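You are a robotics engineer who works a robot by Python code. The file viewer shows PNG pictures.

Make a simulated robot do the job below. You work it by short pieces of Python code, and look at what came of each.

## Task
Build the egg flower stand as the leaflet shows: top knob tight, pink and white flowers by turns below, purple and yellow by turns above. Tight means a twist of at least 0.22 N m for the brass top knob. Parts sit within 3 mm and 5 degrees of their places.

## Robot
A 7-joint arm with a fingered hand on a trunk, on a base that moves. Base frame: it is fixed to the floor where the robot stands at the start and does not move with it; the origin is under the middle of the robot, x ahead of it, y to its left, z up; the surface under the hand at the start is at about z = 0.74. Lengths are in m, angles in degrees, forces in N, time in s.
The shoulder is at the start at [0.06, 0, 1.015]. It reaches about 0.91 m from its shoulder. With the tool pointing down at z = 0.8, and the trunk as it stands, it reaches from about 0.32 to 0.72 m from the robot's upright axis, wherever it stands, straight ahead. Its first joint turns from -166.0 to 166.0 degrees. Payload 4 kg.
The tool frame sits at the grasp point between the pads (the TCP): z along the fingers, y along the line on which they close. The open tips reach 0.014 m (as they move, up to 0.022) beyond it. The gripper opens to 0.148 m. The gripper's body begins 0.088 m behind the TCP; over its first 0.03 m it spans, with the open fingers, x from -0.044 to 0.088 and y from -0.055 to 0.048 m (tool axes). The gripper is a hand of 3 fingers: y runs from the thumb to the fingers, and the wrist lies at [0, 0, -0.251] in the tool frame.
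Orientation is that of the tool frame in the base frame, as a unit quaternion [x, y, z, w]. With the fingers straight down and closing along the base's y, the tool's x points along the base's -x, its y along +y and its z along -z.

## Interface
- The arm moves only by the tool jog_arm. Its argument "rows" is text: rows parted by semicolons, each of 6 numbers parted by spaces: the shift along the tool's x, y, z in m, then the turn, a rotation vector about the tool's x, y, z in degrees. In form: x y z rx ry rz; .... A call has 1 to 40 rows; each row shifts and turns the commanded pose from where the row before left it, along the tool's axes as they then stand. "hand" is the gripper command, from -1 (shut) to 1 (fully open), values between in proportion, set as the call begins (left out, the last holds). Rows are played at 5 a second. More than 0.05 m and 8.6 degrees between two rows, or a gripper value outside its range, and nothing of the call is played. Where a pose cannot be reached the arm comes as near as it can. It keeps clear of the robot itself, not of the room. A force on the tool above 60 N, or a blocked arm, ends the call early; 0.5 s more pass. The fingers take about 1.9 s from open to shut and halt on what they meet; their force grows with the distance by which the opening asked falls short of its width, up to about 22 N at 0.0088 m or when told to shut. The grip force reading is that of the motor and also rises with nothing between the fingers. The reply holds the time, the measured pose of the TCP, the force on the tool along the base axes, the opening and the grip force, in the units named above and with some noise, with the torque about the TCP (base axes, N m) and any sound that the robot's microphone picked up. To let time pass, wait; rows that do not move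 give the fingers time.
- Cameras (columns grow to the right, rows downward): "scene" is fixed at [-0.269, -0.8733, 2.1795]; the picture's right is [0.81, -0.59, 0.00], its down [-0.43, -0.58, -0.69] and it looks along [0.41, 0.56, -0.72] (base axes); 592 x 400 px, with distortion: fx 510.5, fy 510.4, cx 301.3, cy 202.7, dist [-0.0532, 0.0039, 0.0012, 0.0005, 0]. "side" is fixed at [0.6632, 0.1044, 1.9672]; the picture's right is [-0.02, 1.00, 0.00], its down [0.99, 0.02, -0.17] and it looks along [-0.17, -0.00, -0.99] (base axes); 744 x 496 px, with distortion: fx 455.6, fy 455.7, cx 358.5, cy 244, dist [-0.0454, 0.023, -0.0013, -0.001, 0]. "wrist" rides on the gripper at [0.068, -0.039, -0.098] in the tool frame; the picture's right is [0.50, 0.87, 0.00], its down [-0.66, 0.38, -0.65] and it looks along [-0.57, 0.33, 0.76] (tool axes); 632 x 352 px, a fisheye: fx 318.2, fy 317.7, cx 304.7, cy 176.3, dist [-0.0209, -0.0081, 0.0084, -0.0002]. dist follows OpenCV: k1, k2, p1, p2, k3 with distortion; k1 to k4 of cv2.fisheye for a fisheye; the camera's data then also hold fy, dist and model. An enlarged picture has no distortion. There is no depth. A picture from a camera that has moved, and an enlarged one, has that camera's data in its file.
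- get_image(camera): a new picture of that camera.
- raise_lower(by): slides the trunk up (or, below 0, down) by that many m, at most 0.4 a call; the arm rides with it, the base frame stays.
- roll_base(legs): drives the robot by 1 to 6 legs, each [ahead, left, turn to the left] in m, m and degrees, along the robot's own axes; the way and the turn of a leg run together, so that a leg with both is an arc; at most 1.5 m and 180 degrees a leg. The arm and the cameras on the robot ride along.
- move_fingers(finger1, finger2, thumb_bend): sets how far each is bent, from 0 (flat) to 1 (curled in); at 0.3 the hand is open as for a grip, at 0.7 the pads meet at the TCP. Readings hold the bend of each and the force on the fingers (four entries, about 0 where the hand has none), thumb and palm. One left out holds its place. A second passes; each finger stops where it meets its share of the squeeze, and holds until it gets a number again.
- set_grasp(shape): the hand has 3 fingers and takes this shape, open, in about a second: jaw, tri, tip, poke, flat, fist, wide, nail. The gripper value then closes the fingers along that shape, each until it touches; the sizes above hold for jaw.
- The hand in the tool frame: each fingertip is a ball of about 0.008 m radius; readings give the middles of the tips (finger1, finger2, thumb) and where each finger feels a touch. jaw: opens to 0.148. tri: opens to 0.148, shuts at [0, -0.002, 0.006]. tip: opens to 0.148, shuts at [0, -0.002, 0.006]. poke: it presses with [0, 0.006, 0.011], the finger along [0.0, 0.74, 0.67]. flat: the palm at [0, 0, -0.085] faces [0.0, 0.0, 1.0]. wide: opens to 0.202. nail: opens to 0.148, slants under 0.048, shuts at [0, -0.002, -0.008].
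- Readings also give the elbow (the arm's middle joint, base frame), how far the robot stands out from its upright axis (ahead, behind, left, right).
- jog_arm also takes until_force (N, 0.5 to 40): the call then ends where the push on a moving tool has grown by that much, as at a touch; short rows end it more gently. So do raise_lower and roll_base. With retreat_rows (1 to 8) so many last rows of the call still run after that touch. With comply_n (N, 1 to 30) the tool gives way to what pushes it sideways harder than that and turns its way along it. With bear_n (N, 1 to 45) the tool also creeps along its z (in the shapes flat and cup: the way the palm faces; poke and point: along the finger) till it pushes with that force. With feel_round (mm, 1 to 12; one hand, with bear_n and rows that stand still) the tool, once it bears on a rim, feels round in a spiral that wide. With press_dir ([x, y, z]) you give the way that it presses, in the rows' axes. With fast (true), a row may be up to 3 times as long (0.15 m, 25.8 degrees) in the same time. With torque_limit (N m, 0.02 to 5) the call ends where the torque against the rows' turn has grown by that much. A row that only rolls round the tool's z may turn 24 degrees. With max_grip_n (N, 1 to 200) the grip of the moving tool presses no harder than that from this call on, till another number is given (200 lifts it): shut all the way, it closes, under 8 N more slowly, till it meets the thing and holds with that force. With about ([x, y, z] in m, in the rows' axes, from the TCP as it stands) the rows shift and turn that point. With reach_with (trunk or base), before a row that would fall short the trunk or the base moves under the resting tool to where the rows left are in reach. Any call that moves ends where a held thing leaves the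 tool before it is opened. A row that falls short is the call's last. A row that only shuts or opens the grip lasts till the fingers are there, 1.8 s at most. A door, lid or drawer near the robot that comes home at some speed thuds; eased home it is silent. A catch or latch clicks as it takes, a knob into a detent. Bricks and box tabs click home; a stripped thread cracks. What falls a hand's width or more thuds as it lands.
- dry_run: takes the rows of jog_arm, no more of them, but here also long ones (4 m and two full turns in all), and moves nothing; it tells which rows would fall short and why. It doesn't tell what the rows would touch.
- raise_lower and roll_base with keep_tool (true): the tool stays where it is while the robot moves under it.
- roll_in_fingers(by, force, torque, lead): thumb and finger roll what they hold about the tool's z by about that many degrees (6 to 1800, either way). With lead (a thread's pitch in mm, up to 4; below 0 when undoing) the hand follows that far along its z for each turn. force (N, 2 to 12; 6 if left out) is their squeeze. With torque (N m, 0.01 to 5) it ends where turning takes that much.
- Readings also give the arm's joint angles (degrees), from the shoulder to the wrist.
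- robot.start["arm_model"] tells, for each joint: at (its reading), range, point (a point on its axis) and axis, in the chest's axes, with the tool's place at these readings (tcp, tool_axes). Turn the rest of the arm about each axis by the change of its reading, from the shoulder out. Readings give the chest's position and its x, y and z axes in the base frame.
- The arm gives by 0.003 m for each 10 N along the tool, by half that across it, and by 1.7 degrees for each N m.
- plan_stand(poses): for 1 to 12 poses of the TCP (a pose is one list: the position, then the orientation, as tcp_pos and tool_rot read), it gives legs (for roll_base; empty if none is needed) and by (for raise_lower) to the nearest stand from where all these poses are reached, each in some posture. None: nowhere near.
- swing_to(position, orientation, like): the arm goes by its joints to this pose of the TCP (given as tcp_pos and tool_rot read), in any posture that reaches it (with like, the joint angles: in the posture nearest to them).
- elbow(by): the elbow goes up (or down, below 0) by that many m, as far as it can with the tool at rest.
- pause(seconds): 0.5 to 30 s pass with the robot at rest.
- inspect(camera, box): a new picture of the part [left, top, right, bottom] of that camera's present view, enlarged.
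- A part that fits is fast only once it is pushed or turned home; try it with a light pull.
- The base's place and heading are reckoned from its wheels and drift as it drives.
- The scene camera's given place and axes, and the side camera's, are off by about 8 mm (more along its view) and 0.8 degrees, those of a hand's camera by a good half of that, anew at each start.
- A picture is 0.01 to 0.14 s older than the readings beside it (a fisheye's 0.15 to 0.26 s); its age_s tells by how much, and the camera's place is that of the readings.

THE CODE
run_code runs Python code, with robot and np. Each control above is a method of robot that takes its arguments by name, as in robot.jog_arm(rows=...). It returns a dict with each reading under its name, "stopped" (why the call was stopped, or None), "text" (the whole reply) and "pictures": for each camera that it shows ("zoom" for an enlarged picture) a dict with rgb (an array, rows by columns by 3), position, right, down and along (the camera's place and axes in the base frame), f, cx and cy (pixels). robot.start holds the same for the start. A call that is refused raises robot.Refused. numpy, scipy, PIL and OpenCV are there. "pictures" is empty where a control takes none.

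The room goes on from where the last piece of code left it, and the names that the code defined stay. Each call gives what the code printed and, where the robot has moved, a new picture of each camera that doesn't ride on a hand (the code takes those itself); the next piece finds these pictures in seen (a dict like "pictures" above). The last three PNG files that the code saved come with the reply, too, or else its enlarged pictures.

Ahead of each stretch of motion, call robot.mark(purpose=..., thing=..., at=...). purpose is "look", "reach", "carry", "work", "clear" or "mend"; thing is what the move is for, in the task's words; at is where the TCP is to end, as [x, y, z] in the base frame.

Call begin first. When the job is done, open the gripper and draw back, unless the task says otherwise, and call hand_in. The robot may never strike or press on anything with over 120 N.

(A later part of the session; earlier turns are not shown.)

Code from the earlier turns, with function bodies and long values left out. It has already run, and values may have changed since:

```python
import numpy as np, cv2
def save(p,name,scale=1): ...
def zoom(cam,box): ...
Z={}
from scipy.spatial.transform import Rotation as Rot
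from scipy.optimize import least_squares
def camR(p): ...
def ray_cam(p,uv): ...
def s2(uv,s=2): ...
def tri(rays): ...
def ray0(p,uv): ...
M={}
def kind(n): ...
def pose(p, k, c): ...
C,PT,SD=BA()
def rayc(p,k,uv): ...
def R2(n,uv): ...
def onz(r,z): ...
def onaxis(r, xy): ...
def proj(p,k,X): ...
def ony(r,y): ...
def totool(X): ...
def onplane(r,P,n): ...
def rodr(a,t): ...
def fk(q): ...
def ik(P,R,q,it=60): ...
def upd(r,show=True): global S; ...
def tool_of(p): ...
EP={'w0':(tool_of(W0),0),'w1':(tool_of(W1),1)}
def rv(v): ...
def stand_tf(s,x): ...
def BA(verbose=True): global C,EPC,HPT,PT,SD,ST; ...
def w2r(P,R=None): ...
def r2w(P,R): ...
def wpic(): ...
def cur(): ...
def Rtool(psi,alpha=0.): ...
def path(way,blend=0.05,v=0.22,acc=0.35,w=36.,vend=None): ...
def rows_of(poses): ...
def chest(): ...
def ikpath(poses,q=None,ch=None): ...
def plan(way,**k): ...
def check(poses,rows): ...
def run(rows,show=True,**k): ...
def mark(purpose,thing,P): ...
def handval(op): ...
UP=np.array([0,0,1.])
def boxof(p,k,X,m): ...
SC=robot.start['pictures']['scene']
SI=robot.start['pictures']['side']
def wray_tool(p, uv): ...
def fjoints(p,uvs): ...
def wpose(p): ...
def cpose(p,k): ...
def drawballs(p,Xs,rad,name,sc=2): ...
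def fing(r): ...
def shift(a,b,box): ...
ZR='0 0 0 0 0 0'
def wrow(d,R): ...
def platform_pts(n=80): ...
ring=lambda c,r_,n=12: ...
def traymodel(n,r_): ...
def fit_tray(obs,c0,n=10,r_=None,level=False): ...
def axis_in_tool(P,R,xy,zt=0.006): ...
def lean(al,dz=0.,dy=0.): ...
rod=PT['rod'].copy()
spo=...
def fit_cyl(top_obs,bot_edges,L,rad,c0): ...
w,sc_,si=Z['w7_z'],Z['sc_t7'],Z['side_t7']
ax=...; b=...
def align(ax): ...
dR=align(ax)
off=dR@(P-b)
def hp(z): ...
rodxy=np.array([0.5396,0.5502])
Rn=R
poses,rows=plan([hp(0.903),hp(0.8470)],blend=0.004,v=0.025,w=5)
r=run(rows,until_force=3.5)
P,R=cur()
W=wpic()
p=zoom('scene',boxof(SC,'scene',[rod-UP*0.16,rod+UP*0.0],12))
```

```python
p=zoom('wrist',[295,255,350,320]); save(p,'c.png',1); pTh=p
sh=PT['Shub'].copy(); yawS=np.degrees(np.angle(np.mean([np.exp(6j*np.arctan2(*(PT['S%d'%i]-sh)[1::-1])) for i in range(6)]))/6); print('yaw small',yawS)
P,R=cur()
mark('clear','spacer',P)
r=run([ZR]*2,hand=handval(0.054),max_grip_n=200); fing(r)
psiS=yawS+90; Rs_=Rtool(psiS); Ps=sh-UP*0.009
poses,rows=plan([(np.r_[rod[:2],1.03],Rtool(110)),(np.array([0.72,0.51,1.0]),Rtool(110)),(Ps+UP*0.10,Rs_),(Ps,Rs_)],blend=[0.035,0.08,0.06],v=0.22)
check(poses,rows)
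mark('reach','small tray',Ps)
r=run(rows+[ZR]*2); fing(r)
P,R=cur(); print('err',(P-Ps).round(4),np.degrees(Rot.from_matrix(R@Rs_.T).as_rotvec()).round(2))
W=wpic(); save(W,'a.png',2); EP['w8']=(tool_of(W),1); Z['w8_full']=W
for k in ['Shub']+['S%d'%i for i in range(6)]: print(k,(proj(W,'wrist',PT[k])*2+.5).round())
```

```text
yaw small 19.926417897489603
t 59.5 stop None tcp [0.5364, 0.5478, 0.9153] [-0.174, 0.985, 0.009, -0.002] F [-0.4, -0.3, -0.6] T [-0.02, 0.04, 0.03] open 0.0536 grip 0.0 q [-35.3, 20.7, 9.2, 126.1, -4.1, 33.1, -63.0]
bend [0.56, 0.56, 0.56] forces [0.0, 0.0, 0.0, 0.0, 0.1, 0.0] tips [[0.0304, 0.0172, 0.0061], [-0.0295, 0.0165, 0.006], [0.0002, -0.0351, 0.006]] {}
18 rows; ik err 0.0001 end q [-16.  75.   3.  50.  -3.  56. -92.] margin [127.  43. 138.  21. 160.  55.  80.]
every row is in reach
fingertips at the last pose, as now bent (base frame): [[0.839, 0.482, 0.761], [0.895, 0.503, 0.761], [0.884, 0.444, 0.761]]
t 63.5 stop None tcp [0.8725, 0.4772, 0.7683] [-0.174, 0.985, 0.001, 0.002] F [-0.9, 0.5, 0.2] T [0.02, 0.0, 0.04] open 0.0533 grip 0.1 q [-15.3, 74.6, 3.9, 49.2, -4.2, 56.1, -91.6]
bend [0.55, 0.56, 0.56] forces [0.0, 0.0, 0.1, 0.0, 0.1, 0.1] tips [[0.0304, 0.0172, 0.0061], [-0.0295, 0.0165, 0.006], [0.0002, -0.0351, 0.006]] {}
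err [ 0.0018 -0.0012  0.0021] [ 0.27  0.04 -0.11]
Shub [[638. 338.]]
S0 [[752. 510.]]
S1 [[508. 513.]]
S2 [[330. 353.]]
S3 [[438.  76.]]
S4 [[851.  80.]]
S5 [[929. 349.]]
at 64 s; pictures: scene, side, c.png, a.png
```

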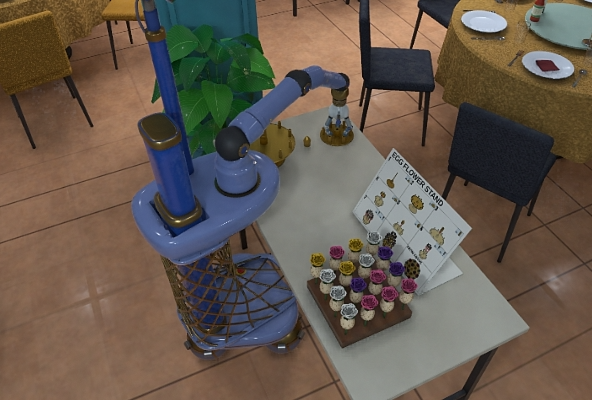

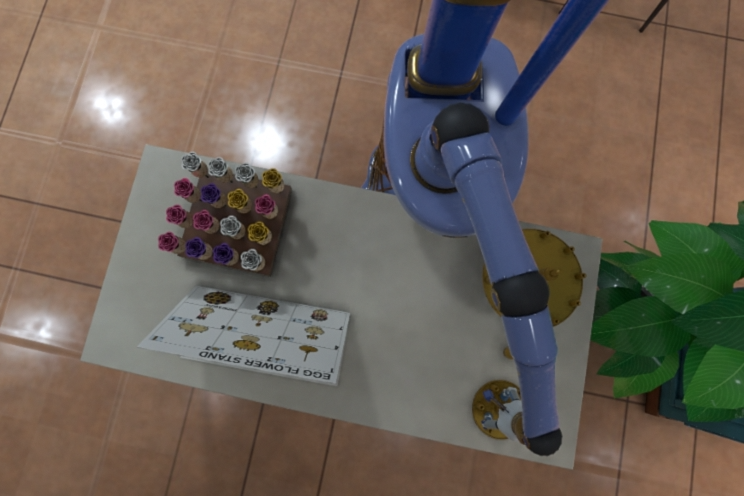

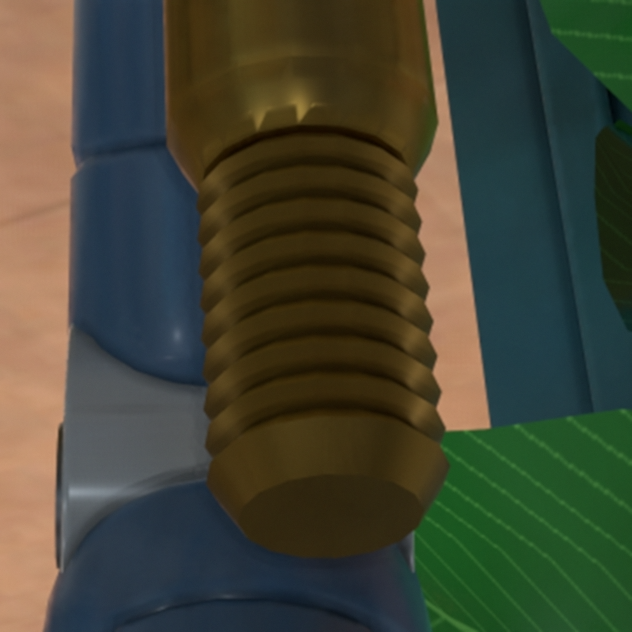

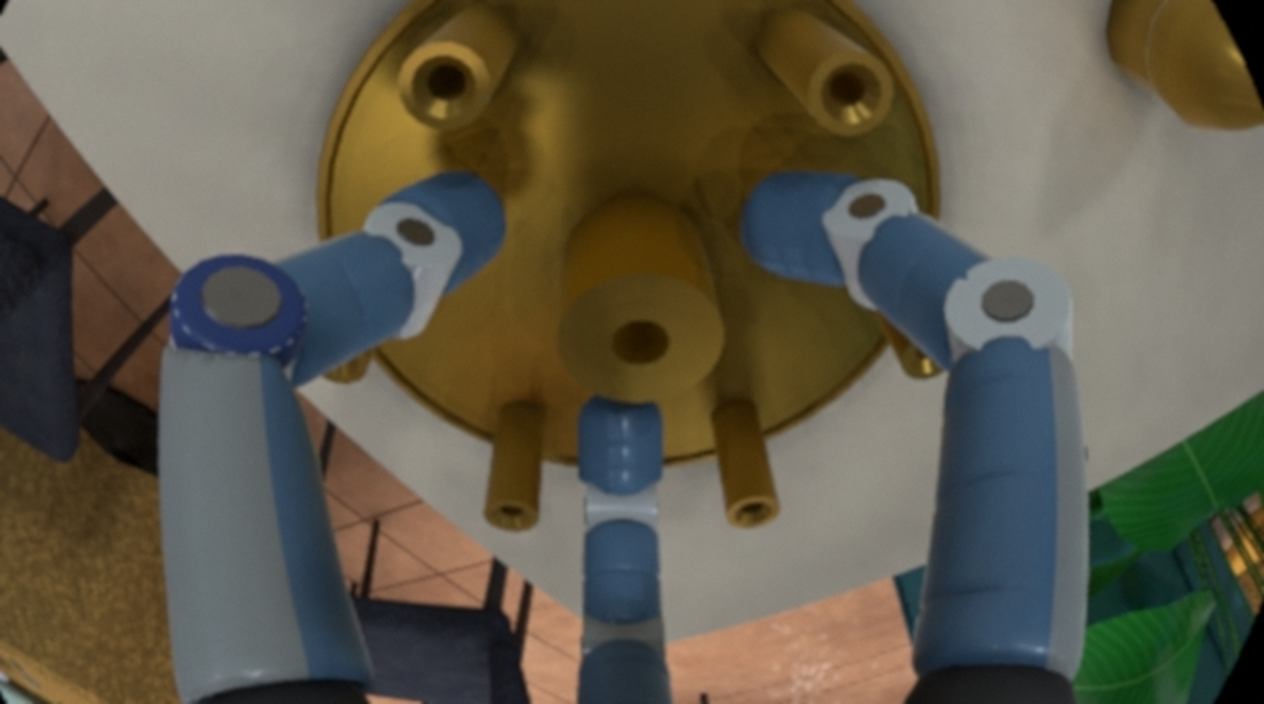

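```python
for k,uv in {'Shub':(640,342),'S3':(444,85),'S4':(850,92),'S0':(752,511),'S1':(512,513)}.items(): M[k].append(('w8_full',uv))
BA(True); rod=PT['rod'].copy(); print({k:PT[k].round(4) for k in ('rod','Shub','knob','collar')})
P,R=cur()
cS,RSt=fit_tray([(W,'wrist',[(640,342),(444,85),(850,92),(752,511),(512,513)])],PT['Shub'],n=6,level=True)
d=cS-UP*0.009-P; print(d)
mark('reach','small tray',P+d)
r=run([wrow(d,R)]+[ZR]*7,hand=-1,max_grip_n=16); fing(r)
```

```text
res B9 side_big [2.1 0. ]
  res Bhub sc_big [ 0.7 -2.1]
  res knob w2_full [3.9 1.4]
  res B5 w3_full [2.7 2.8]
  res S0 w1_small [-0.  -2.3]
  res S4 w6_full [-1.5  6.7]
  hand tm sc_hand [-0.8 -2.1]
  hand tm sc_hand1 [0.6 2. ]
  tip side_hand [1.8 0.1]
  tip sc_hand1 [1.5 0.6]
  tip side_hand1 [1.6 0.3]
  tip side_h2 [-1.7  0.8]
chi2 305.4 dof 226
side [-7.1 -6.2 -1.6] [ 0.1   0.44 -0.34] sd [1.3 1.  1.3] [0.05 0.06 0.08]
scene [-8.4 -2.9 -5.2] [-0.45 -0.59  0.23] sd [1.9 1.2 1.6] [0.04 0.06 0.07]
wrist [-4.2  2.9 -0.3] [0.23 0.66 0.21] sd [0.4 0.5 0.7] [0.05 0.05 0.06]
stand 1 [3.2 4.3] -0.15 sd [0.57 0.58 0.07]
w0 [ 0.   0.  -0.2] [-0.04 -0.02  0.02]
w1 [0.3 0.4 0.1] [-0.06  0.05 -0.06]
w2 [-0.2 -0.3 -0.1] [ 0.09  0.02 -0.  ]
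w3 [ 0.3 -0.  -0.2] [-0.04 -0.06  0.04]
w6 [-0.1  0.3  0.1] [ 0.05 -0.02  0.  ]
w7 [-0. -0. -0.] [ 0.  0. -0.]
w8 [-0.2 -0.4  0.3] [ 0.01 -0.02  0.01]
{'rod': array([0.5378, 0.5507, 0.9802]), 'Shub': array([0.8735, 0.4822, 0.7753]), 'knob': array([0.7282, 0.507 , 0.7909]), 'collar': array([0.5376, 0.5507, 0.8158])}
hub top [0.8736 0.4825 0.7747] tilt [-0.  0.] yaw 19.9 rms 0.64 bottom [0.8736 0.4825 0.7407]
[-0.00181647  0.0024783  -0.00273335]
t 65.8 stop None tcp [0.8716, 0.4792, 0.763] [-0.174, 0.985, 0.001, 0.002] F [-0.5, -0.2, -0.3] T [-0.01, -0.03, 0.0] open 0.0248 grip 15.3 q [-15.5, 75.0, 3.9, 49.2, -4.2, 55.7, -91.3]
bend [0.62, 0.63, 0.64] forces [13.1, 14.3, 0.0, 0.0, 15.1, 0.0] tips [[0.019, 0.0116, 0.0047], [-0.0168, 0.0106, 0.006], [-0.0007, -0.0182, 0.0055]] {'touch': [[0.0151, 0.0097, 0.0049], [-0.013, 0.008, 0.0065], [-0.0018, -0.0121, 0.0055]]}
at 66 s; pictures: scene, side
```

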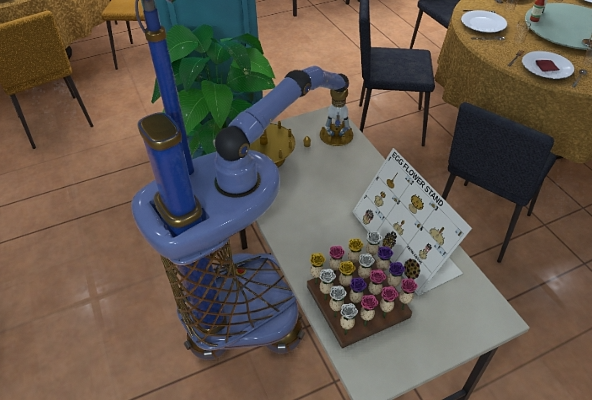

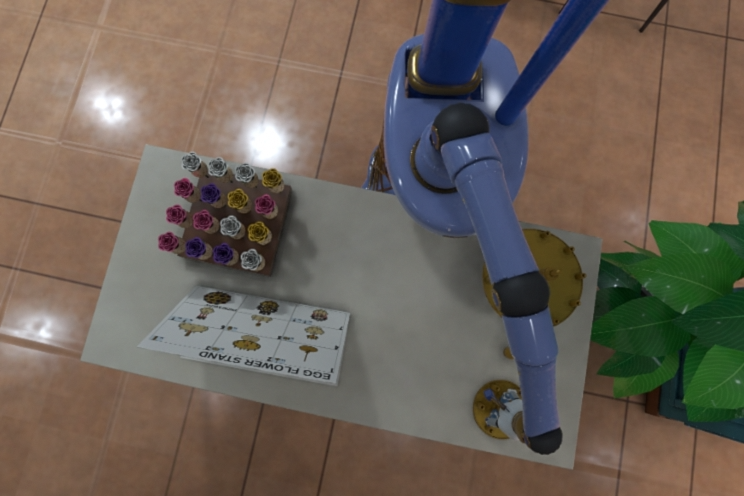

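```python
M['S4']=[o for o in M['S4'] if o[0]!='w6_full']
P,R=cur(); print((cS-P).round(4)); tro=R.T@(cS-UP*0.034-P)
Rp=Rtool(110); Pp=rod+UP*0.012-Rp@tro
poses,rows=plan([(P+np.array([-0.01,0.002,0.13]),Rtool(110)),(np.array([0.72,0.52,1.05]),Rp),(Pp+UP*0.015,Rp),(Pp,Rp)],blend=[0.1,0.08,0.02],v=0.22,acc=0.3)
print([(np.round(np.linalg.norm(p_[:2]-rod[:2]),3),round(p_[2]-tro[2]-rod[2],3)) for p_,_ in poses[-9:]])
mark('carry','small tray',Pp)
r=run(rows+[ZR]*2); fing(r); print(r.get('mean force'))
P,R=cur(); print('err',(P-Pp).round(4),np.degrees(Rot.from_matrix(R@Rp.T).as_rotvec()).round(2))
W=wpic(); Z['w9_full']=W; save(W,'a.png',2)
Z['sc_t9']=p=zoom('scene',boxof(SC,'scene',ring(P+UP*0.01,0.08)+[rod-UP*0.08],6)); save(p,'b.png',2)
Z['side_t9']=p=zoom('side',boxof(SI,'side',ring(P+UP*0.01,0.08)+ring(np.r_[rod[:2],0.854],0.12),3)); save(p,'c.png',2)
```

```text
[-0.0017  0.0012  0.01  ]
[(np.float64(0.209), np.float64(0.014)), (np.float64(0.171), np.float64(0.032)), (np.float64(0.13), np.float64(0.039)), (np.float64(0.09), np.float64(0.036)), (np.float64(0.055), np.float64(0.033)), (np.float64(0.029), np.float64(0.03)), (np.float64(0.01), np.float64(0.026)), (np.float64(0.002), np.float64(0.017)), (np.float64(0.002), np.float64(0.012))]
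t 69.7 stop None tcp [0.534, 0.5481, 1.0162] [-0.174, 0.985, -0.001, -0.002] F [0.0, 0.1, -3.2] T [0.0, 0.02, -0.01] open 0.0245 grip 16.2 q [-33.5, 9.0, 11.8, 120.2, -2.4, 51.1, -63.6]
bend [0.63, 0.63, 0.64] forces [12.2, 16.7, 0.0, 0.0, 14.5, 0.1] tips [[0.0197, 0.0104, 0.006], [-0.0176, 0.0096, 0.0063], [-0.0007, -0.0182, 0.0055]] {'touch': [[0.0139, 0.0094, 0.0052], [-0.0135, 0.0069, 0.0052], [-0.0004, -0.0131, 0.0066]]}
[0.4, -0.18, -3.17]
err [-0.0026  0.0015 -0.001 ] [-0.14  0.03 -0.12]
at 70 s; pictures: scene, side, a.png, b.png, c.png
```

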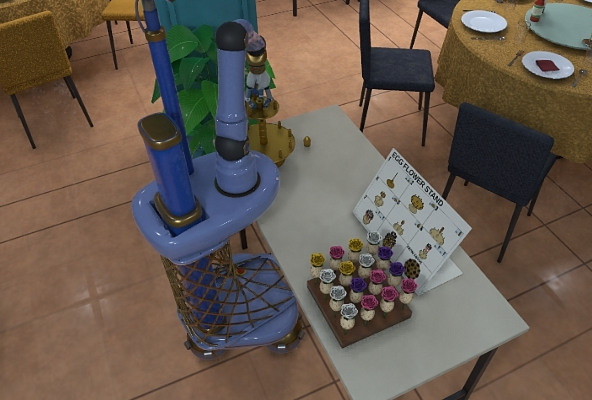

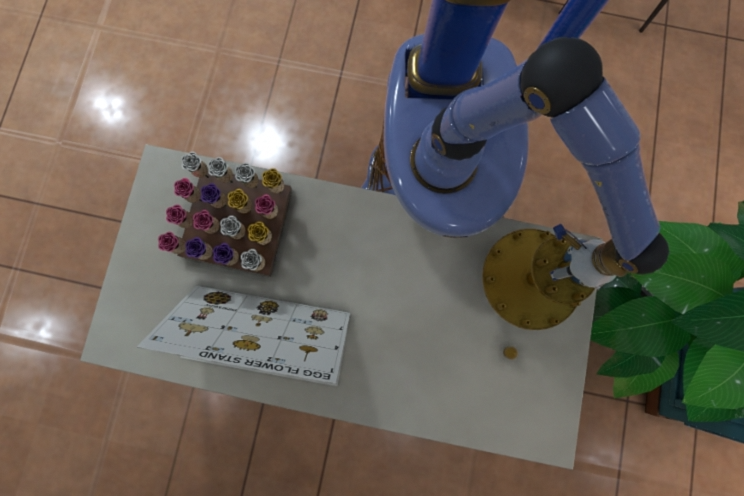

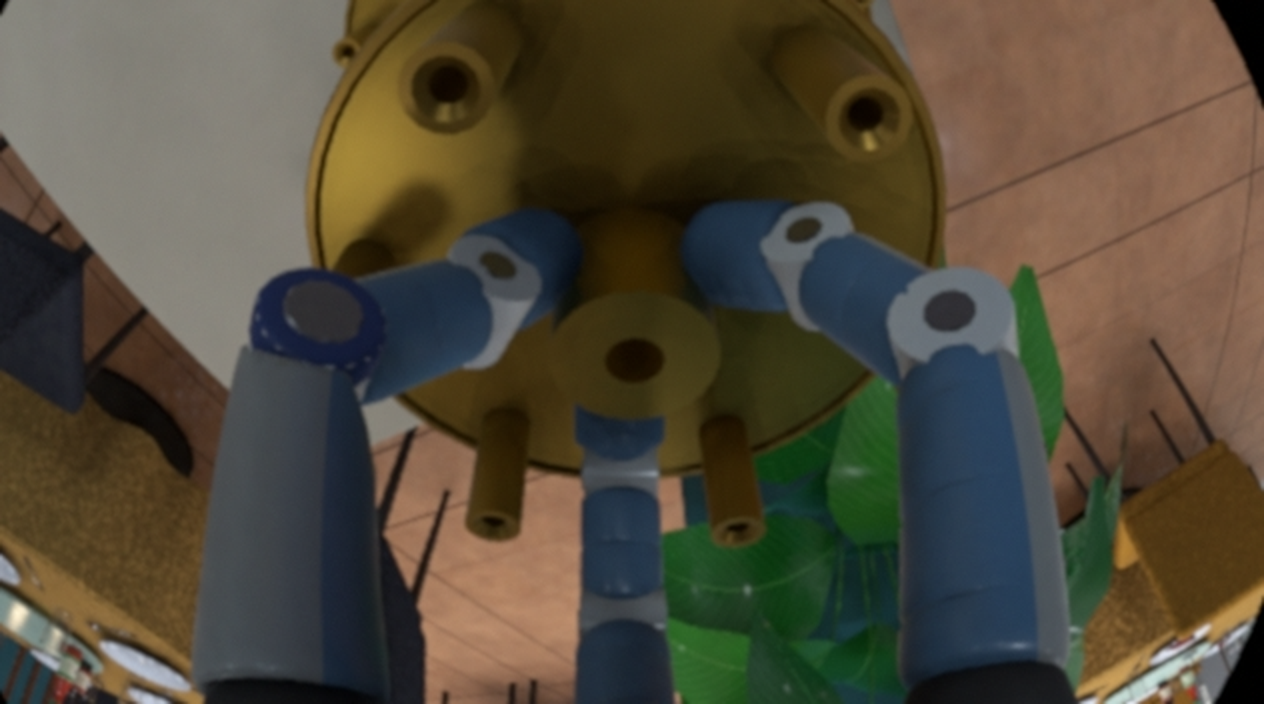

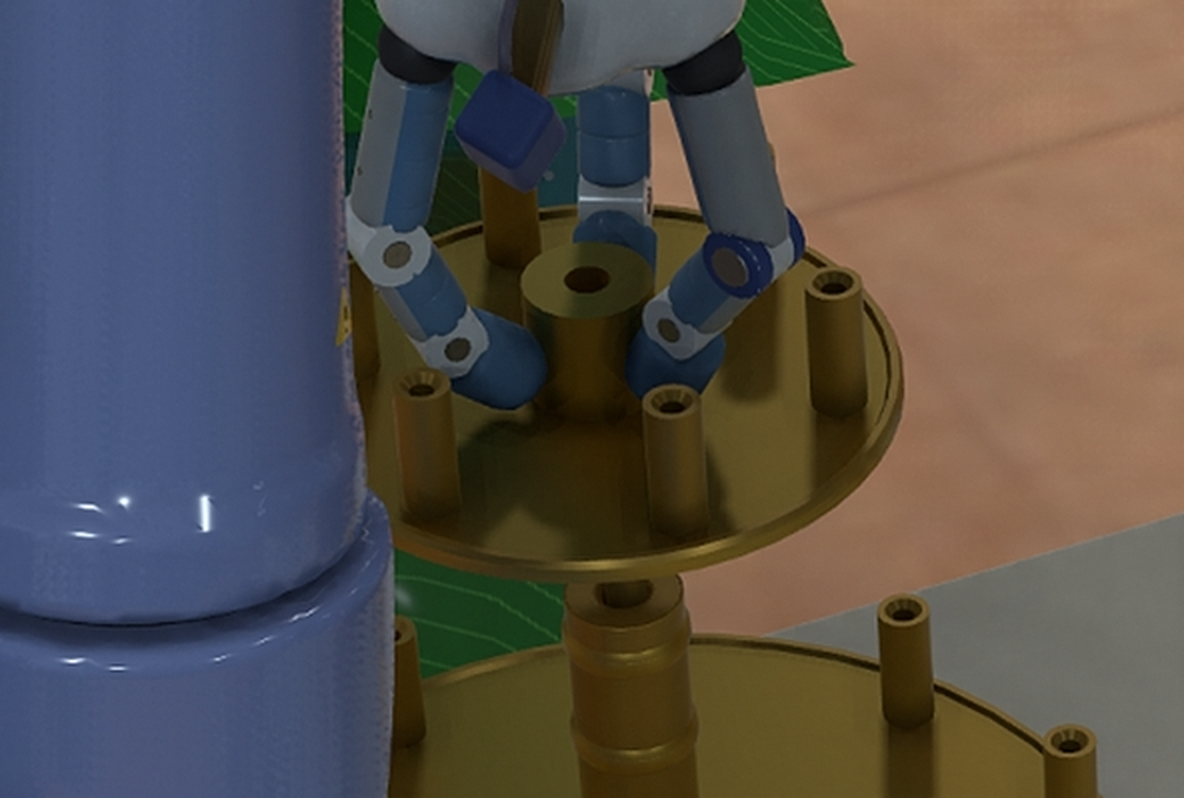

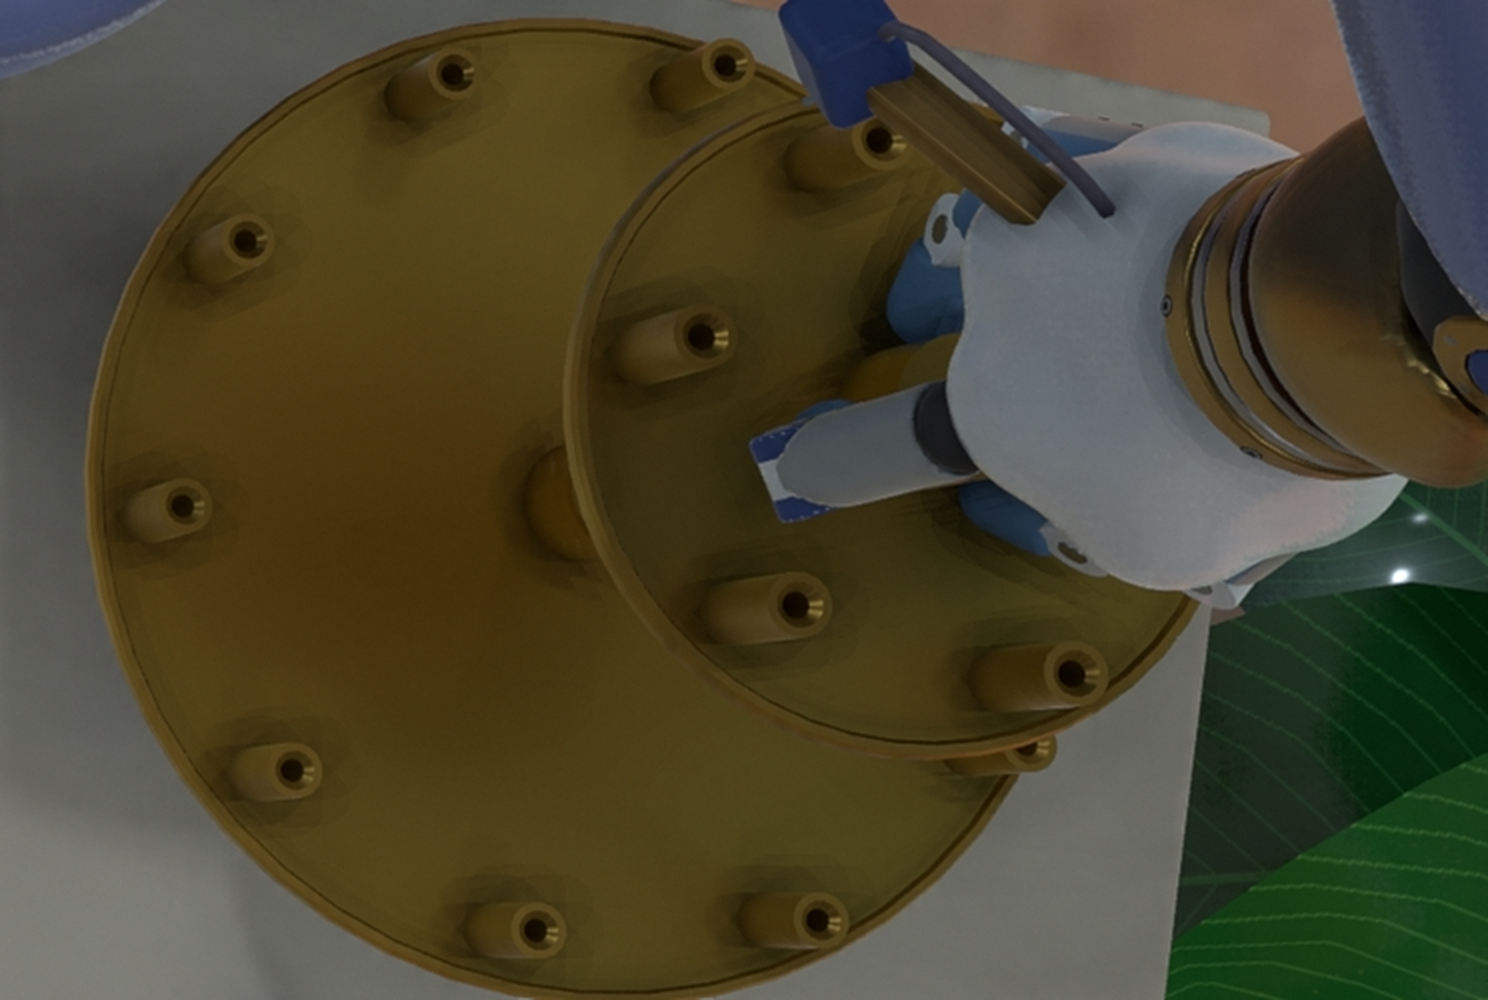

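```python
si,sc_=Z['side_t9'],Z['sc_t9']
cB,RBt=fit_tray([(si,'side',[(457,73),(729,64),(822,920),(540,930),(296,769),(187,505),(249,240)]),(sc_,'scene',[(903,610),(1069,741)])],np.r_[rod[:2],0.85])
o1=(si,'side',[(707,336),(801,603),(1076,673)]);o2=(sc_,'scene',[(586,279),(835,283),(671,402),(422,385)]);o3=(W,'wrist',[(635,360),(447,91),(868,120),(493,523),(737,530)])
c1,R1=fit_tray([o1,o2],P+UP*0.01,n=6);c2,R2_=fit_tray([o3],P+UP*0.01,n=6);c3,R3=fit_tray([o1,o2,o3],P+UP*0.01,n=6)
print('rod',rod,'spacer top',onaxis(rayc(sc_,'scene',s2((624,594))),rod))
```

```text
hub top [0.5381 0.5502 0.8516] tilt [0.23 0.66] yaw 21.2 rms 1.47 bottom [0.5377 0.5503 0.8176]
hub top [0.5368 0.5541 1.0265] tilt [-0.34  0.31] yaw 17.1 rms 1.42 bottom [0.5366 0.5539 0.9925]
hub top [0.5367 0.5534 1.0257] tilt [-0.59  0.93] yaw 16.9 rms 0.46 bottom [0.5361 0.5531 0.9918]
hub top [0.5367 0.5537 1.0261] tilt [-1.07  0.35] yaw 17.1 rms 1.83 bottom [0.5365 0.5531 0.9921]
rod [0.53778899 0.55066489 0.98016884] spacer top (np.float64(0.9337), np.float64(0.0003))
at 70 s; pictures: none, as the robot has not moved
```

```python
P,R=cur(); rodxy=np.array([0.5381,0.5505])
b=np.array([0.5364,0.5535,0.9921]); dR=rv([0,0,np.radians(3.0)])@rv(-np.radians([-0.5,0.6,0])); Rn=dR@R; off=dR@(P-b)
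poses,rows=plan([hp(rod[2]+0.006),hp(0.9325)],blend=0.002,v=0.022,w=6)
mark('carry','small tray',hp(0.935)[0])
r=run(rows+[ZR],until_force=4.5); fing(r)
P,R=cur(); print('bottom',(P-off).round(4))
W=wpic(); save(W,'a.png',2)
p=zoom('scene',boxof(SC,'scene',[rod-UP*0.13,rod+UP*0.04],12)); save(p,'b.png',2)
```

```text
t 73.6 stop stopped in row 16: the force on the tool changed by as much as was asked; the commanded pose now lies on the row's line, as far along as the tool got tcp [0.5367, 0.5453, 0.957] [-0.198, 0.98, 0.003, 0.005] F [-0.5, -0.7, -0.7] T [-0.04, -0.03, 0.04] open 0.025 grip 16.5 q [-33.3, 14.9, 11.6, 125.0, -4.6, 40.0, -65.0]
bend [0.63, 0.63, 0.64] forces [12.9, 16.9, 0.0, 0.1, 14.5, 0.1] tips [[0.0176, 0.0116, 0.0047], [-0.0176, 0.0096, 0.0063], [-0.0007, -0.0182, 0.0055]] {'touch': [[0.013, 0.0103, 0.005], [-0.0141, 0.0068, 0.0059], [-0.0003, -0.0125, 0.0057]]}
bottom [0.5389 0.5506 0.9352]
at 74 s; pictures: scene, side, a.png, b.png
```

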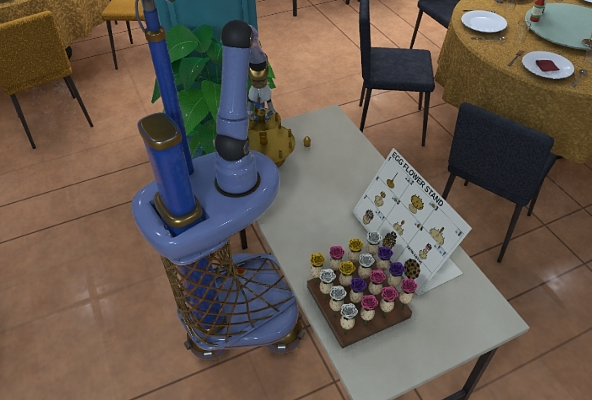

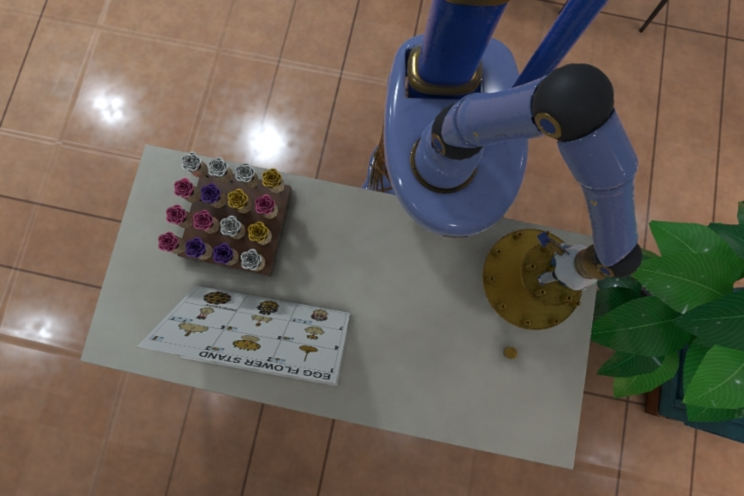

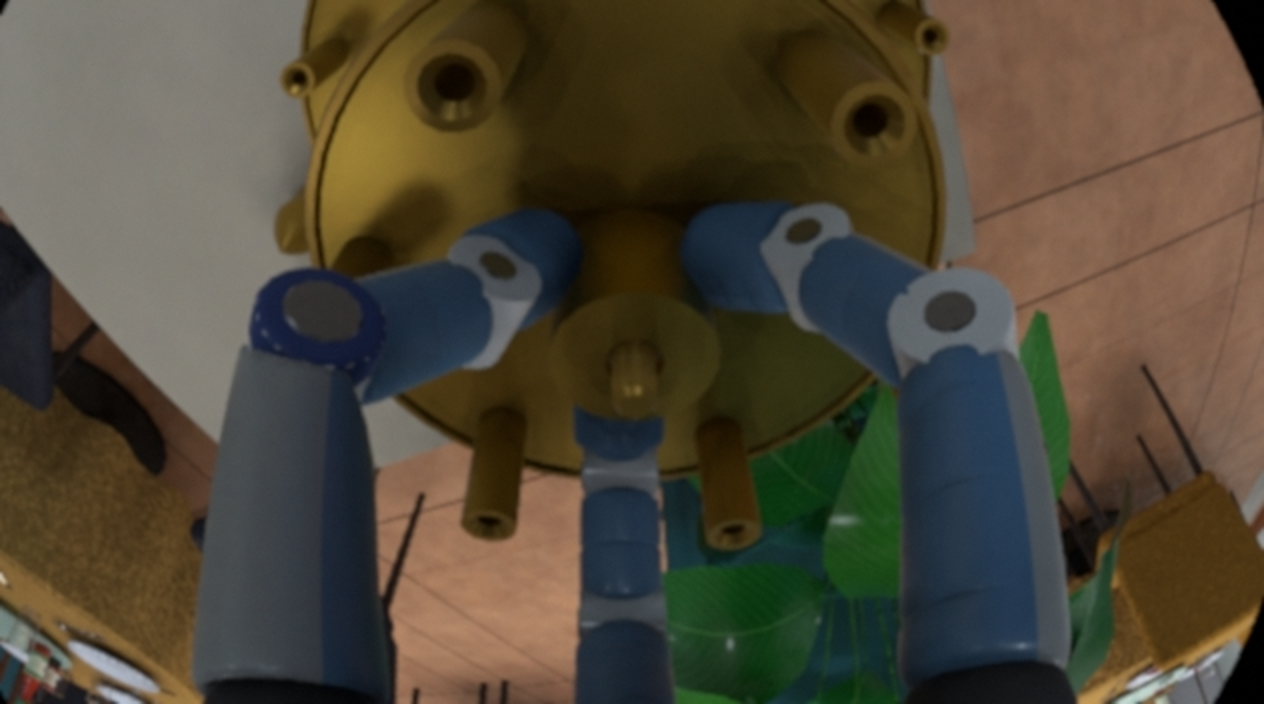

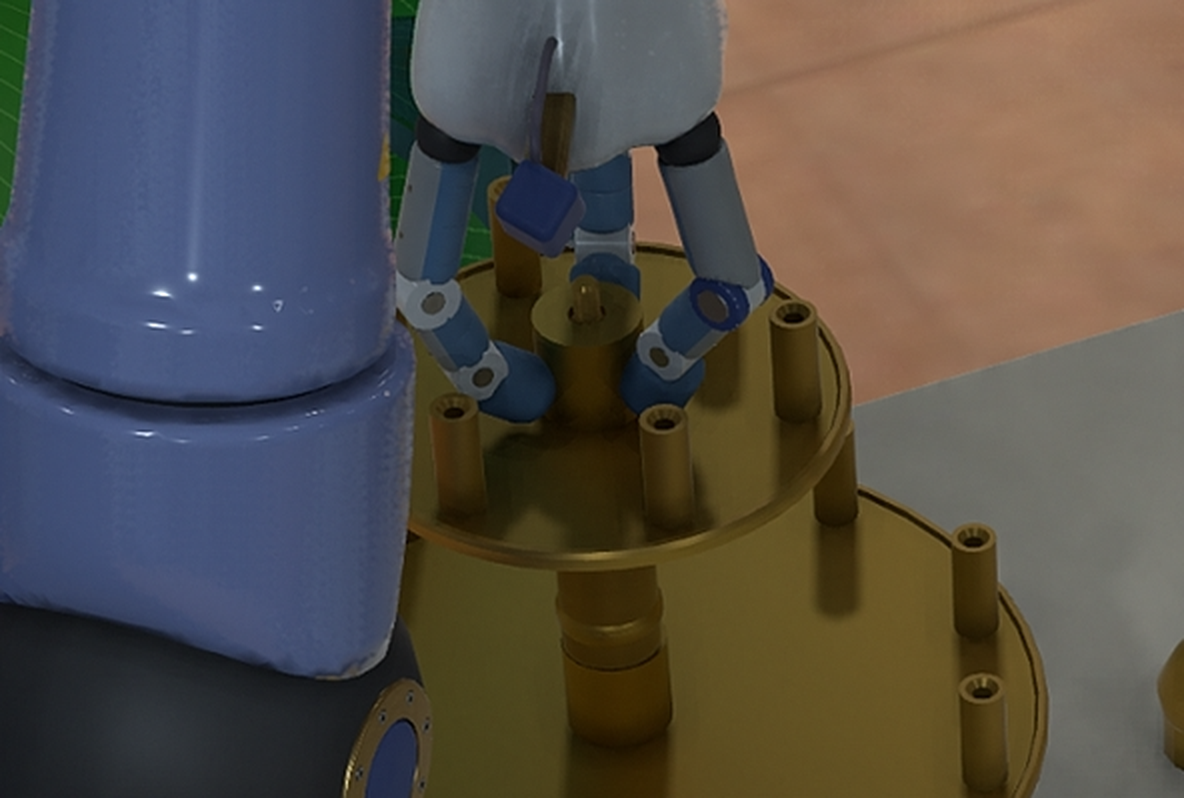

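```python
P,R=cur(); kn=PT['knob'].copy(); TAB=0.7410
mark('clear','small tray',P)
r=run([ZR]*2,hand=handval(0.052),max_grip_n=200); fing(r)
psiK=165; Rk=Rtool(psiK); Pk=np.r_[kn[:2],TAB+0.0215+0.006]
poses,rows=plan([(np.r_[rod[:2],1.035],Rtool(113)),(np.r_[kn[:2]+[0.008,-0.002],1.02],Rtool(152)),(Pk+[0.003,-0.001,0.12],Rk),(Pk,Rk)],blend=[0.035,0.07,0.05],v=0.2)
check(poses,rows)
# hand model for clearances: spheres in the tool frame
def finger_chain(r_,thumb):
    rs=[0.0174,0.037,0.082]
    if thumb: mid=(np.interp(r_,rs,[.050,.0606,.066]),np.interp(r_,rs,[-.040,-.042,-.045])); dis=(np.interp(r_,rs,[.029,.0446,.078]),np.interp(r_,rs,[-.0145,-.0136,-.014]))
    else: mid=(np.interp(r_,rs,[.051,.0597,.066]),np.interp(r_,rs,[-.040,-.0415,-.045])); dis=(np.interp(r_,rs,[.034,.0513,.078]),np.interp(r_,rs,[-.008,-.0099,-.014]))
    return [(0.033,-0.088),mid,dis,(r_,0.006)]
def hand_spheres(r_):
    out=[]
    for az,th_ in ((30,False),(150,False),(270,True)):
        ch=np.array(finger_chain(r_,th_)); e=np.array([np.cos(np.radians(az)),np.sin(np.radians(az))])
        for i,(n,ra,rb) in enumerate(((6,.011,.011),(4,.011,.009),(3,.0095,.0085))):
            for t in np.linspace(0,1,n,endpoint=(i==2)):
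                q=ch[i]*(1-t)+ch[i+1]*t; out.append([*(e*q[0]),q[1],ra*(1-t)+rb*t])
    for az in range(30,390,60): out.append([.030*np.cos(np.radians(az)),.030*np.sin(np.radians(az)),-0.103,0.018])
    out+=[[0,0,-.125,.04],[0,0,-.16,.034],[0,0,-.19,.036],[0,0,-.22,.04],[0,0,-.251,.042]]
    out+=[[.072,-.0415,-.105,.017],[.052,-.03,-.105,.008]]
    return np.array(out)
def d_cyl(X,c,r_,z0,z1):
    dr=np.linalg.norm(X[...,:2]-c[:2],axis=-1)-r_; dz=np.maximum(z0-X[...,2],X[...,2]-z1)
    return np.where((dr>0)&(dz>0),np.hypot(dr,dz),np.maximum(dr,dz))
HS=hand_spheres(0.035)
print([round(min((d_cyl(P_+HS[:,:3]@R_.T,rod,0.129,0.816,0.855)-HS[:,3]).min(),(d_cyl(P_+HS[:,:3]@R_.T,rod,0.075,0.935,0.98)-HS[:,3]).min()),3) for P_,R_ in poses])
```

```text
t 75.2 stop None tcp [0.5367, 0.5454, 0.9568] [-0.198, 0.98, 0.004, 0.005] F [-0.4, 0.1, 0.2] T [-0.01, 0.02, -0.03] open 0.0505 grip 0.1 q [-33.3, 14.9, 11.6, 124.9, -4.5, 39.9, -65.0]
bend [0.56, 0.56, 0.56] forces [0.0, 0.0, 0.1, 0.0, 0.0, 0.0] tips [[0.0295, 0.0169, 0.0062], [-0.0297, 0.0172, 0.0066], [0.0003, -0.0348, 0.0065]] {}
17 rows; ik err 0.0001 end q [  -7.   59.   25.   94.  -38.   36. -113.] margin [127.  59. 119.  22. 126.  56.  51.]
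every row is in reach
fingertips at the last pose, as now bent (base frame): [[0.701, 0.48, 0.761], [0.716, 0.536, 0.761], [0.758, 0.495, 0.761]]
[np.float64(-0.029), np.float64(-0.028), np.float64(-0.005), np.float64(0.023), np.float64(0.037), np.float64(0.037), np.float64(0.034), np.float64(0.037), np.float64(0.06), np.float64(0.078), np.float64(0.087), np.float64(0.078), np.float64(0.052), np.float64(0.038), np.float64(0.033), np.float64(0.032), np.float64(0.025), np.float64(0.022)]
at 75 s; pictures: scene, side
```

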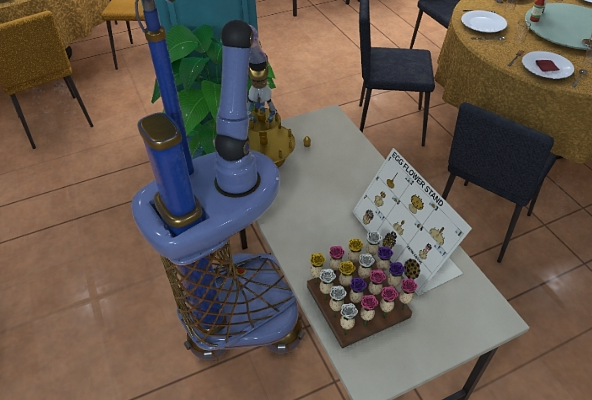

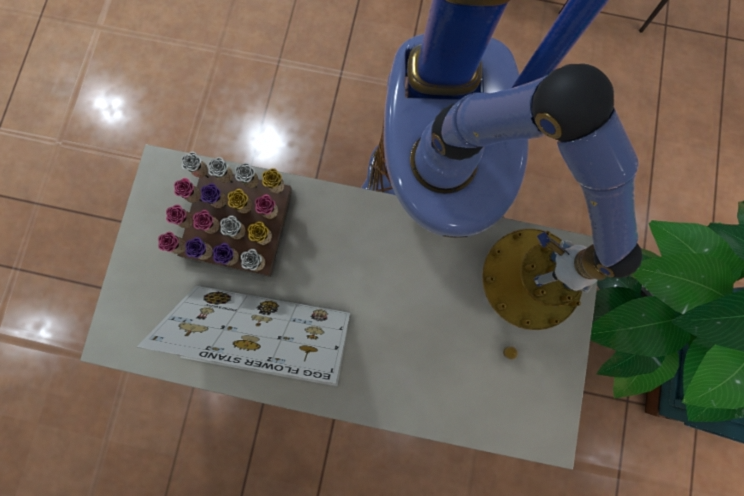

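```python
mark('reach','top knob',Pk)
r=run(rows+[ZR]*2); fing(r)
P,R=cur(); print('err',(P-Pk).round(4),np.degrees(Rot.from_matrix(R@Rk.T).as_rotvec()).round(2))
W=wpic(); EP['w10']=(tool_of(W),1); Z['w10_full']=W; save(W,'b.png',2)
Z['w10_z']=p=zoom('wrist',[240,80,385,230]); save(p,'a.png',2); print(proj(p,'wrist',[kn,np.r_[kn[:2],TAB]])*2+.5)
Z['sc_t10']=p=zoom('scene',boxof(SC,'scene',ring(np.r_[rod[:2],0.97],0.08)+[kn-UP*0.05],6)); save(p,'c.png',2)
```

```text
t 79.1 stop None tcp [0.7247, 0.504, 0.7694] [-0.609, 0.793, 0.0, -0.001] F [-0.3, 0.0, -0.1] T [0.02, 0.02, 0.01] open 0.0505 grip 0.1 q [-17.6, 55.7, 10.1, 93.5, -15.6, 32.3, -128.7]
bend [0.56, 0.56, 0.56] forces [0.0, 0.0, 0.1, 0.1, 0.0, 0.0] tips [[0.0295, 0.0169, 0.0062], [-0.0297, 0.0172, 0.0066], [0.0003, -0.0348, 0.0065]] {}
err [-0.0002  0.0003  0.0008] [-0.02  0.17  0.03]
[[631.63071817 978.77523095]
 [601.96868252 373.4146665 ]]
at 79 s; pictures: scene, side, b.png, a.png, c.png
```

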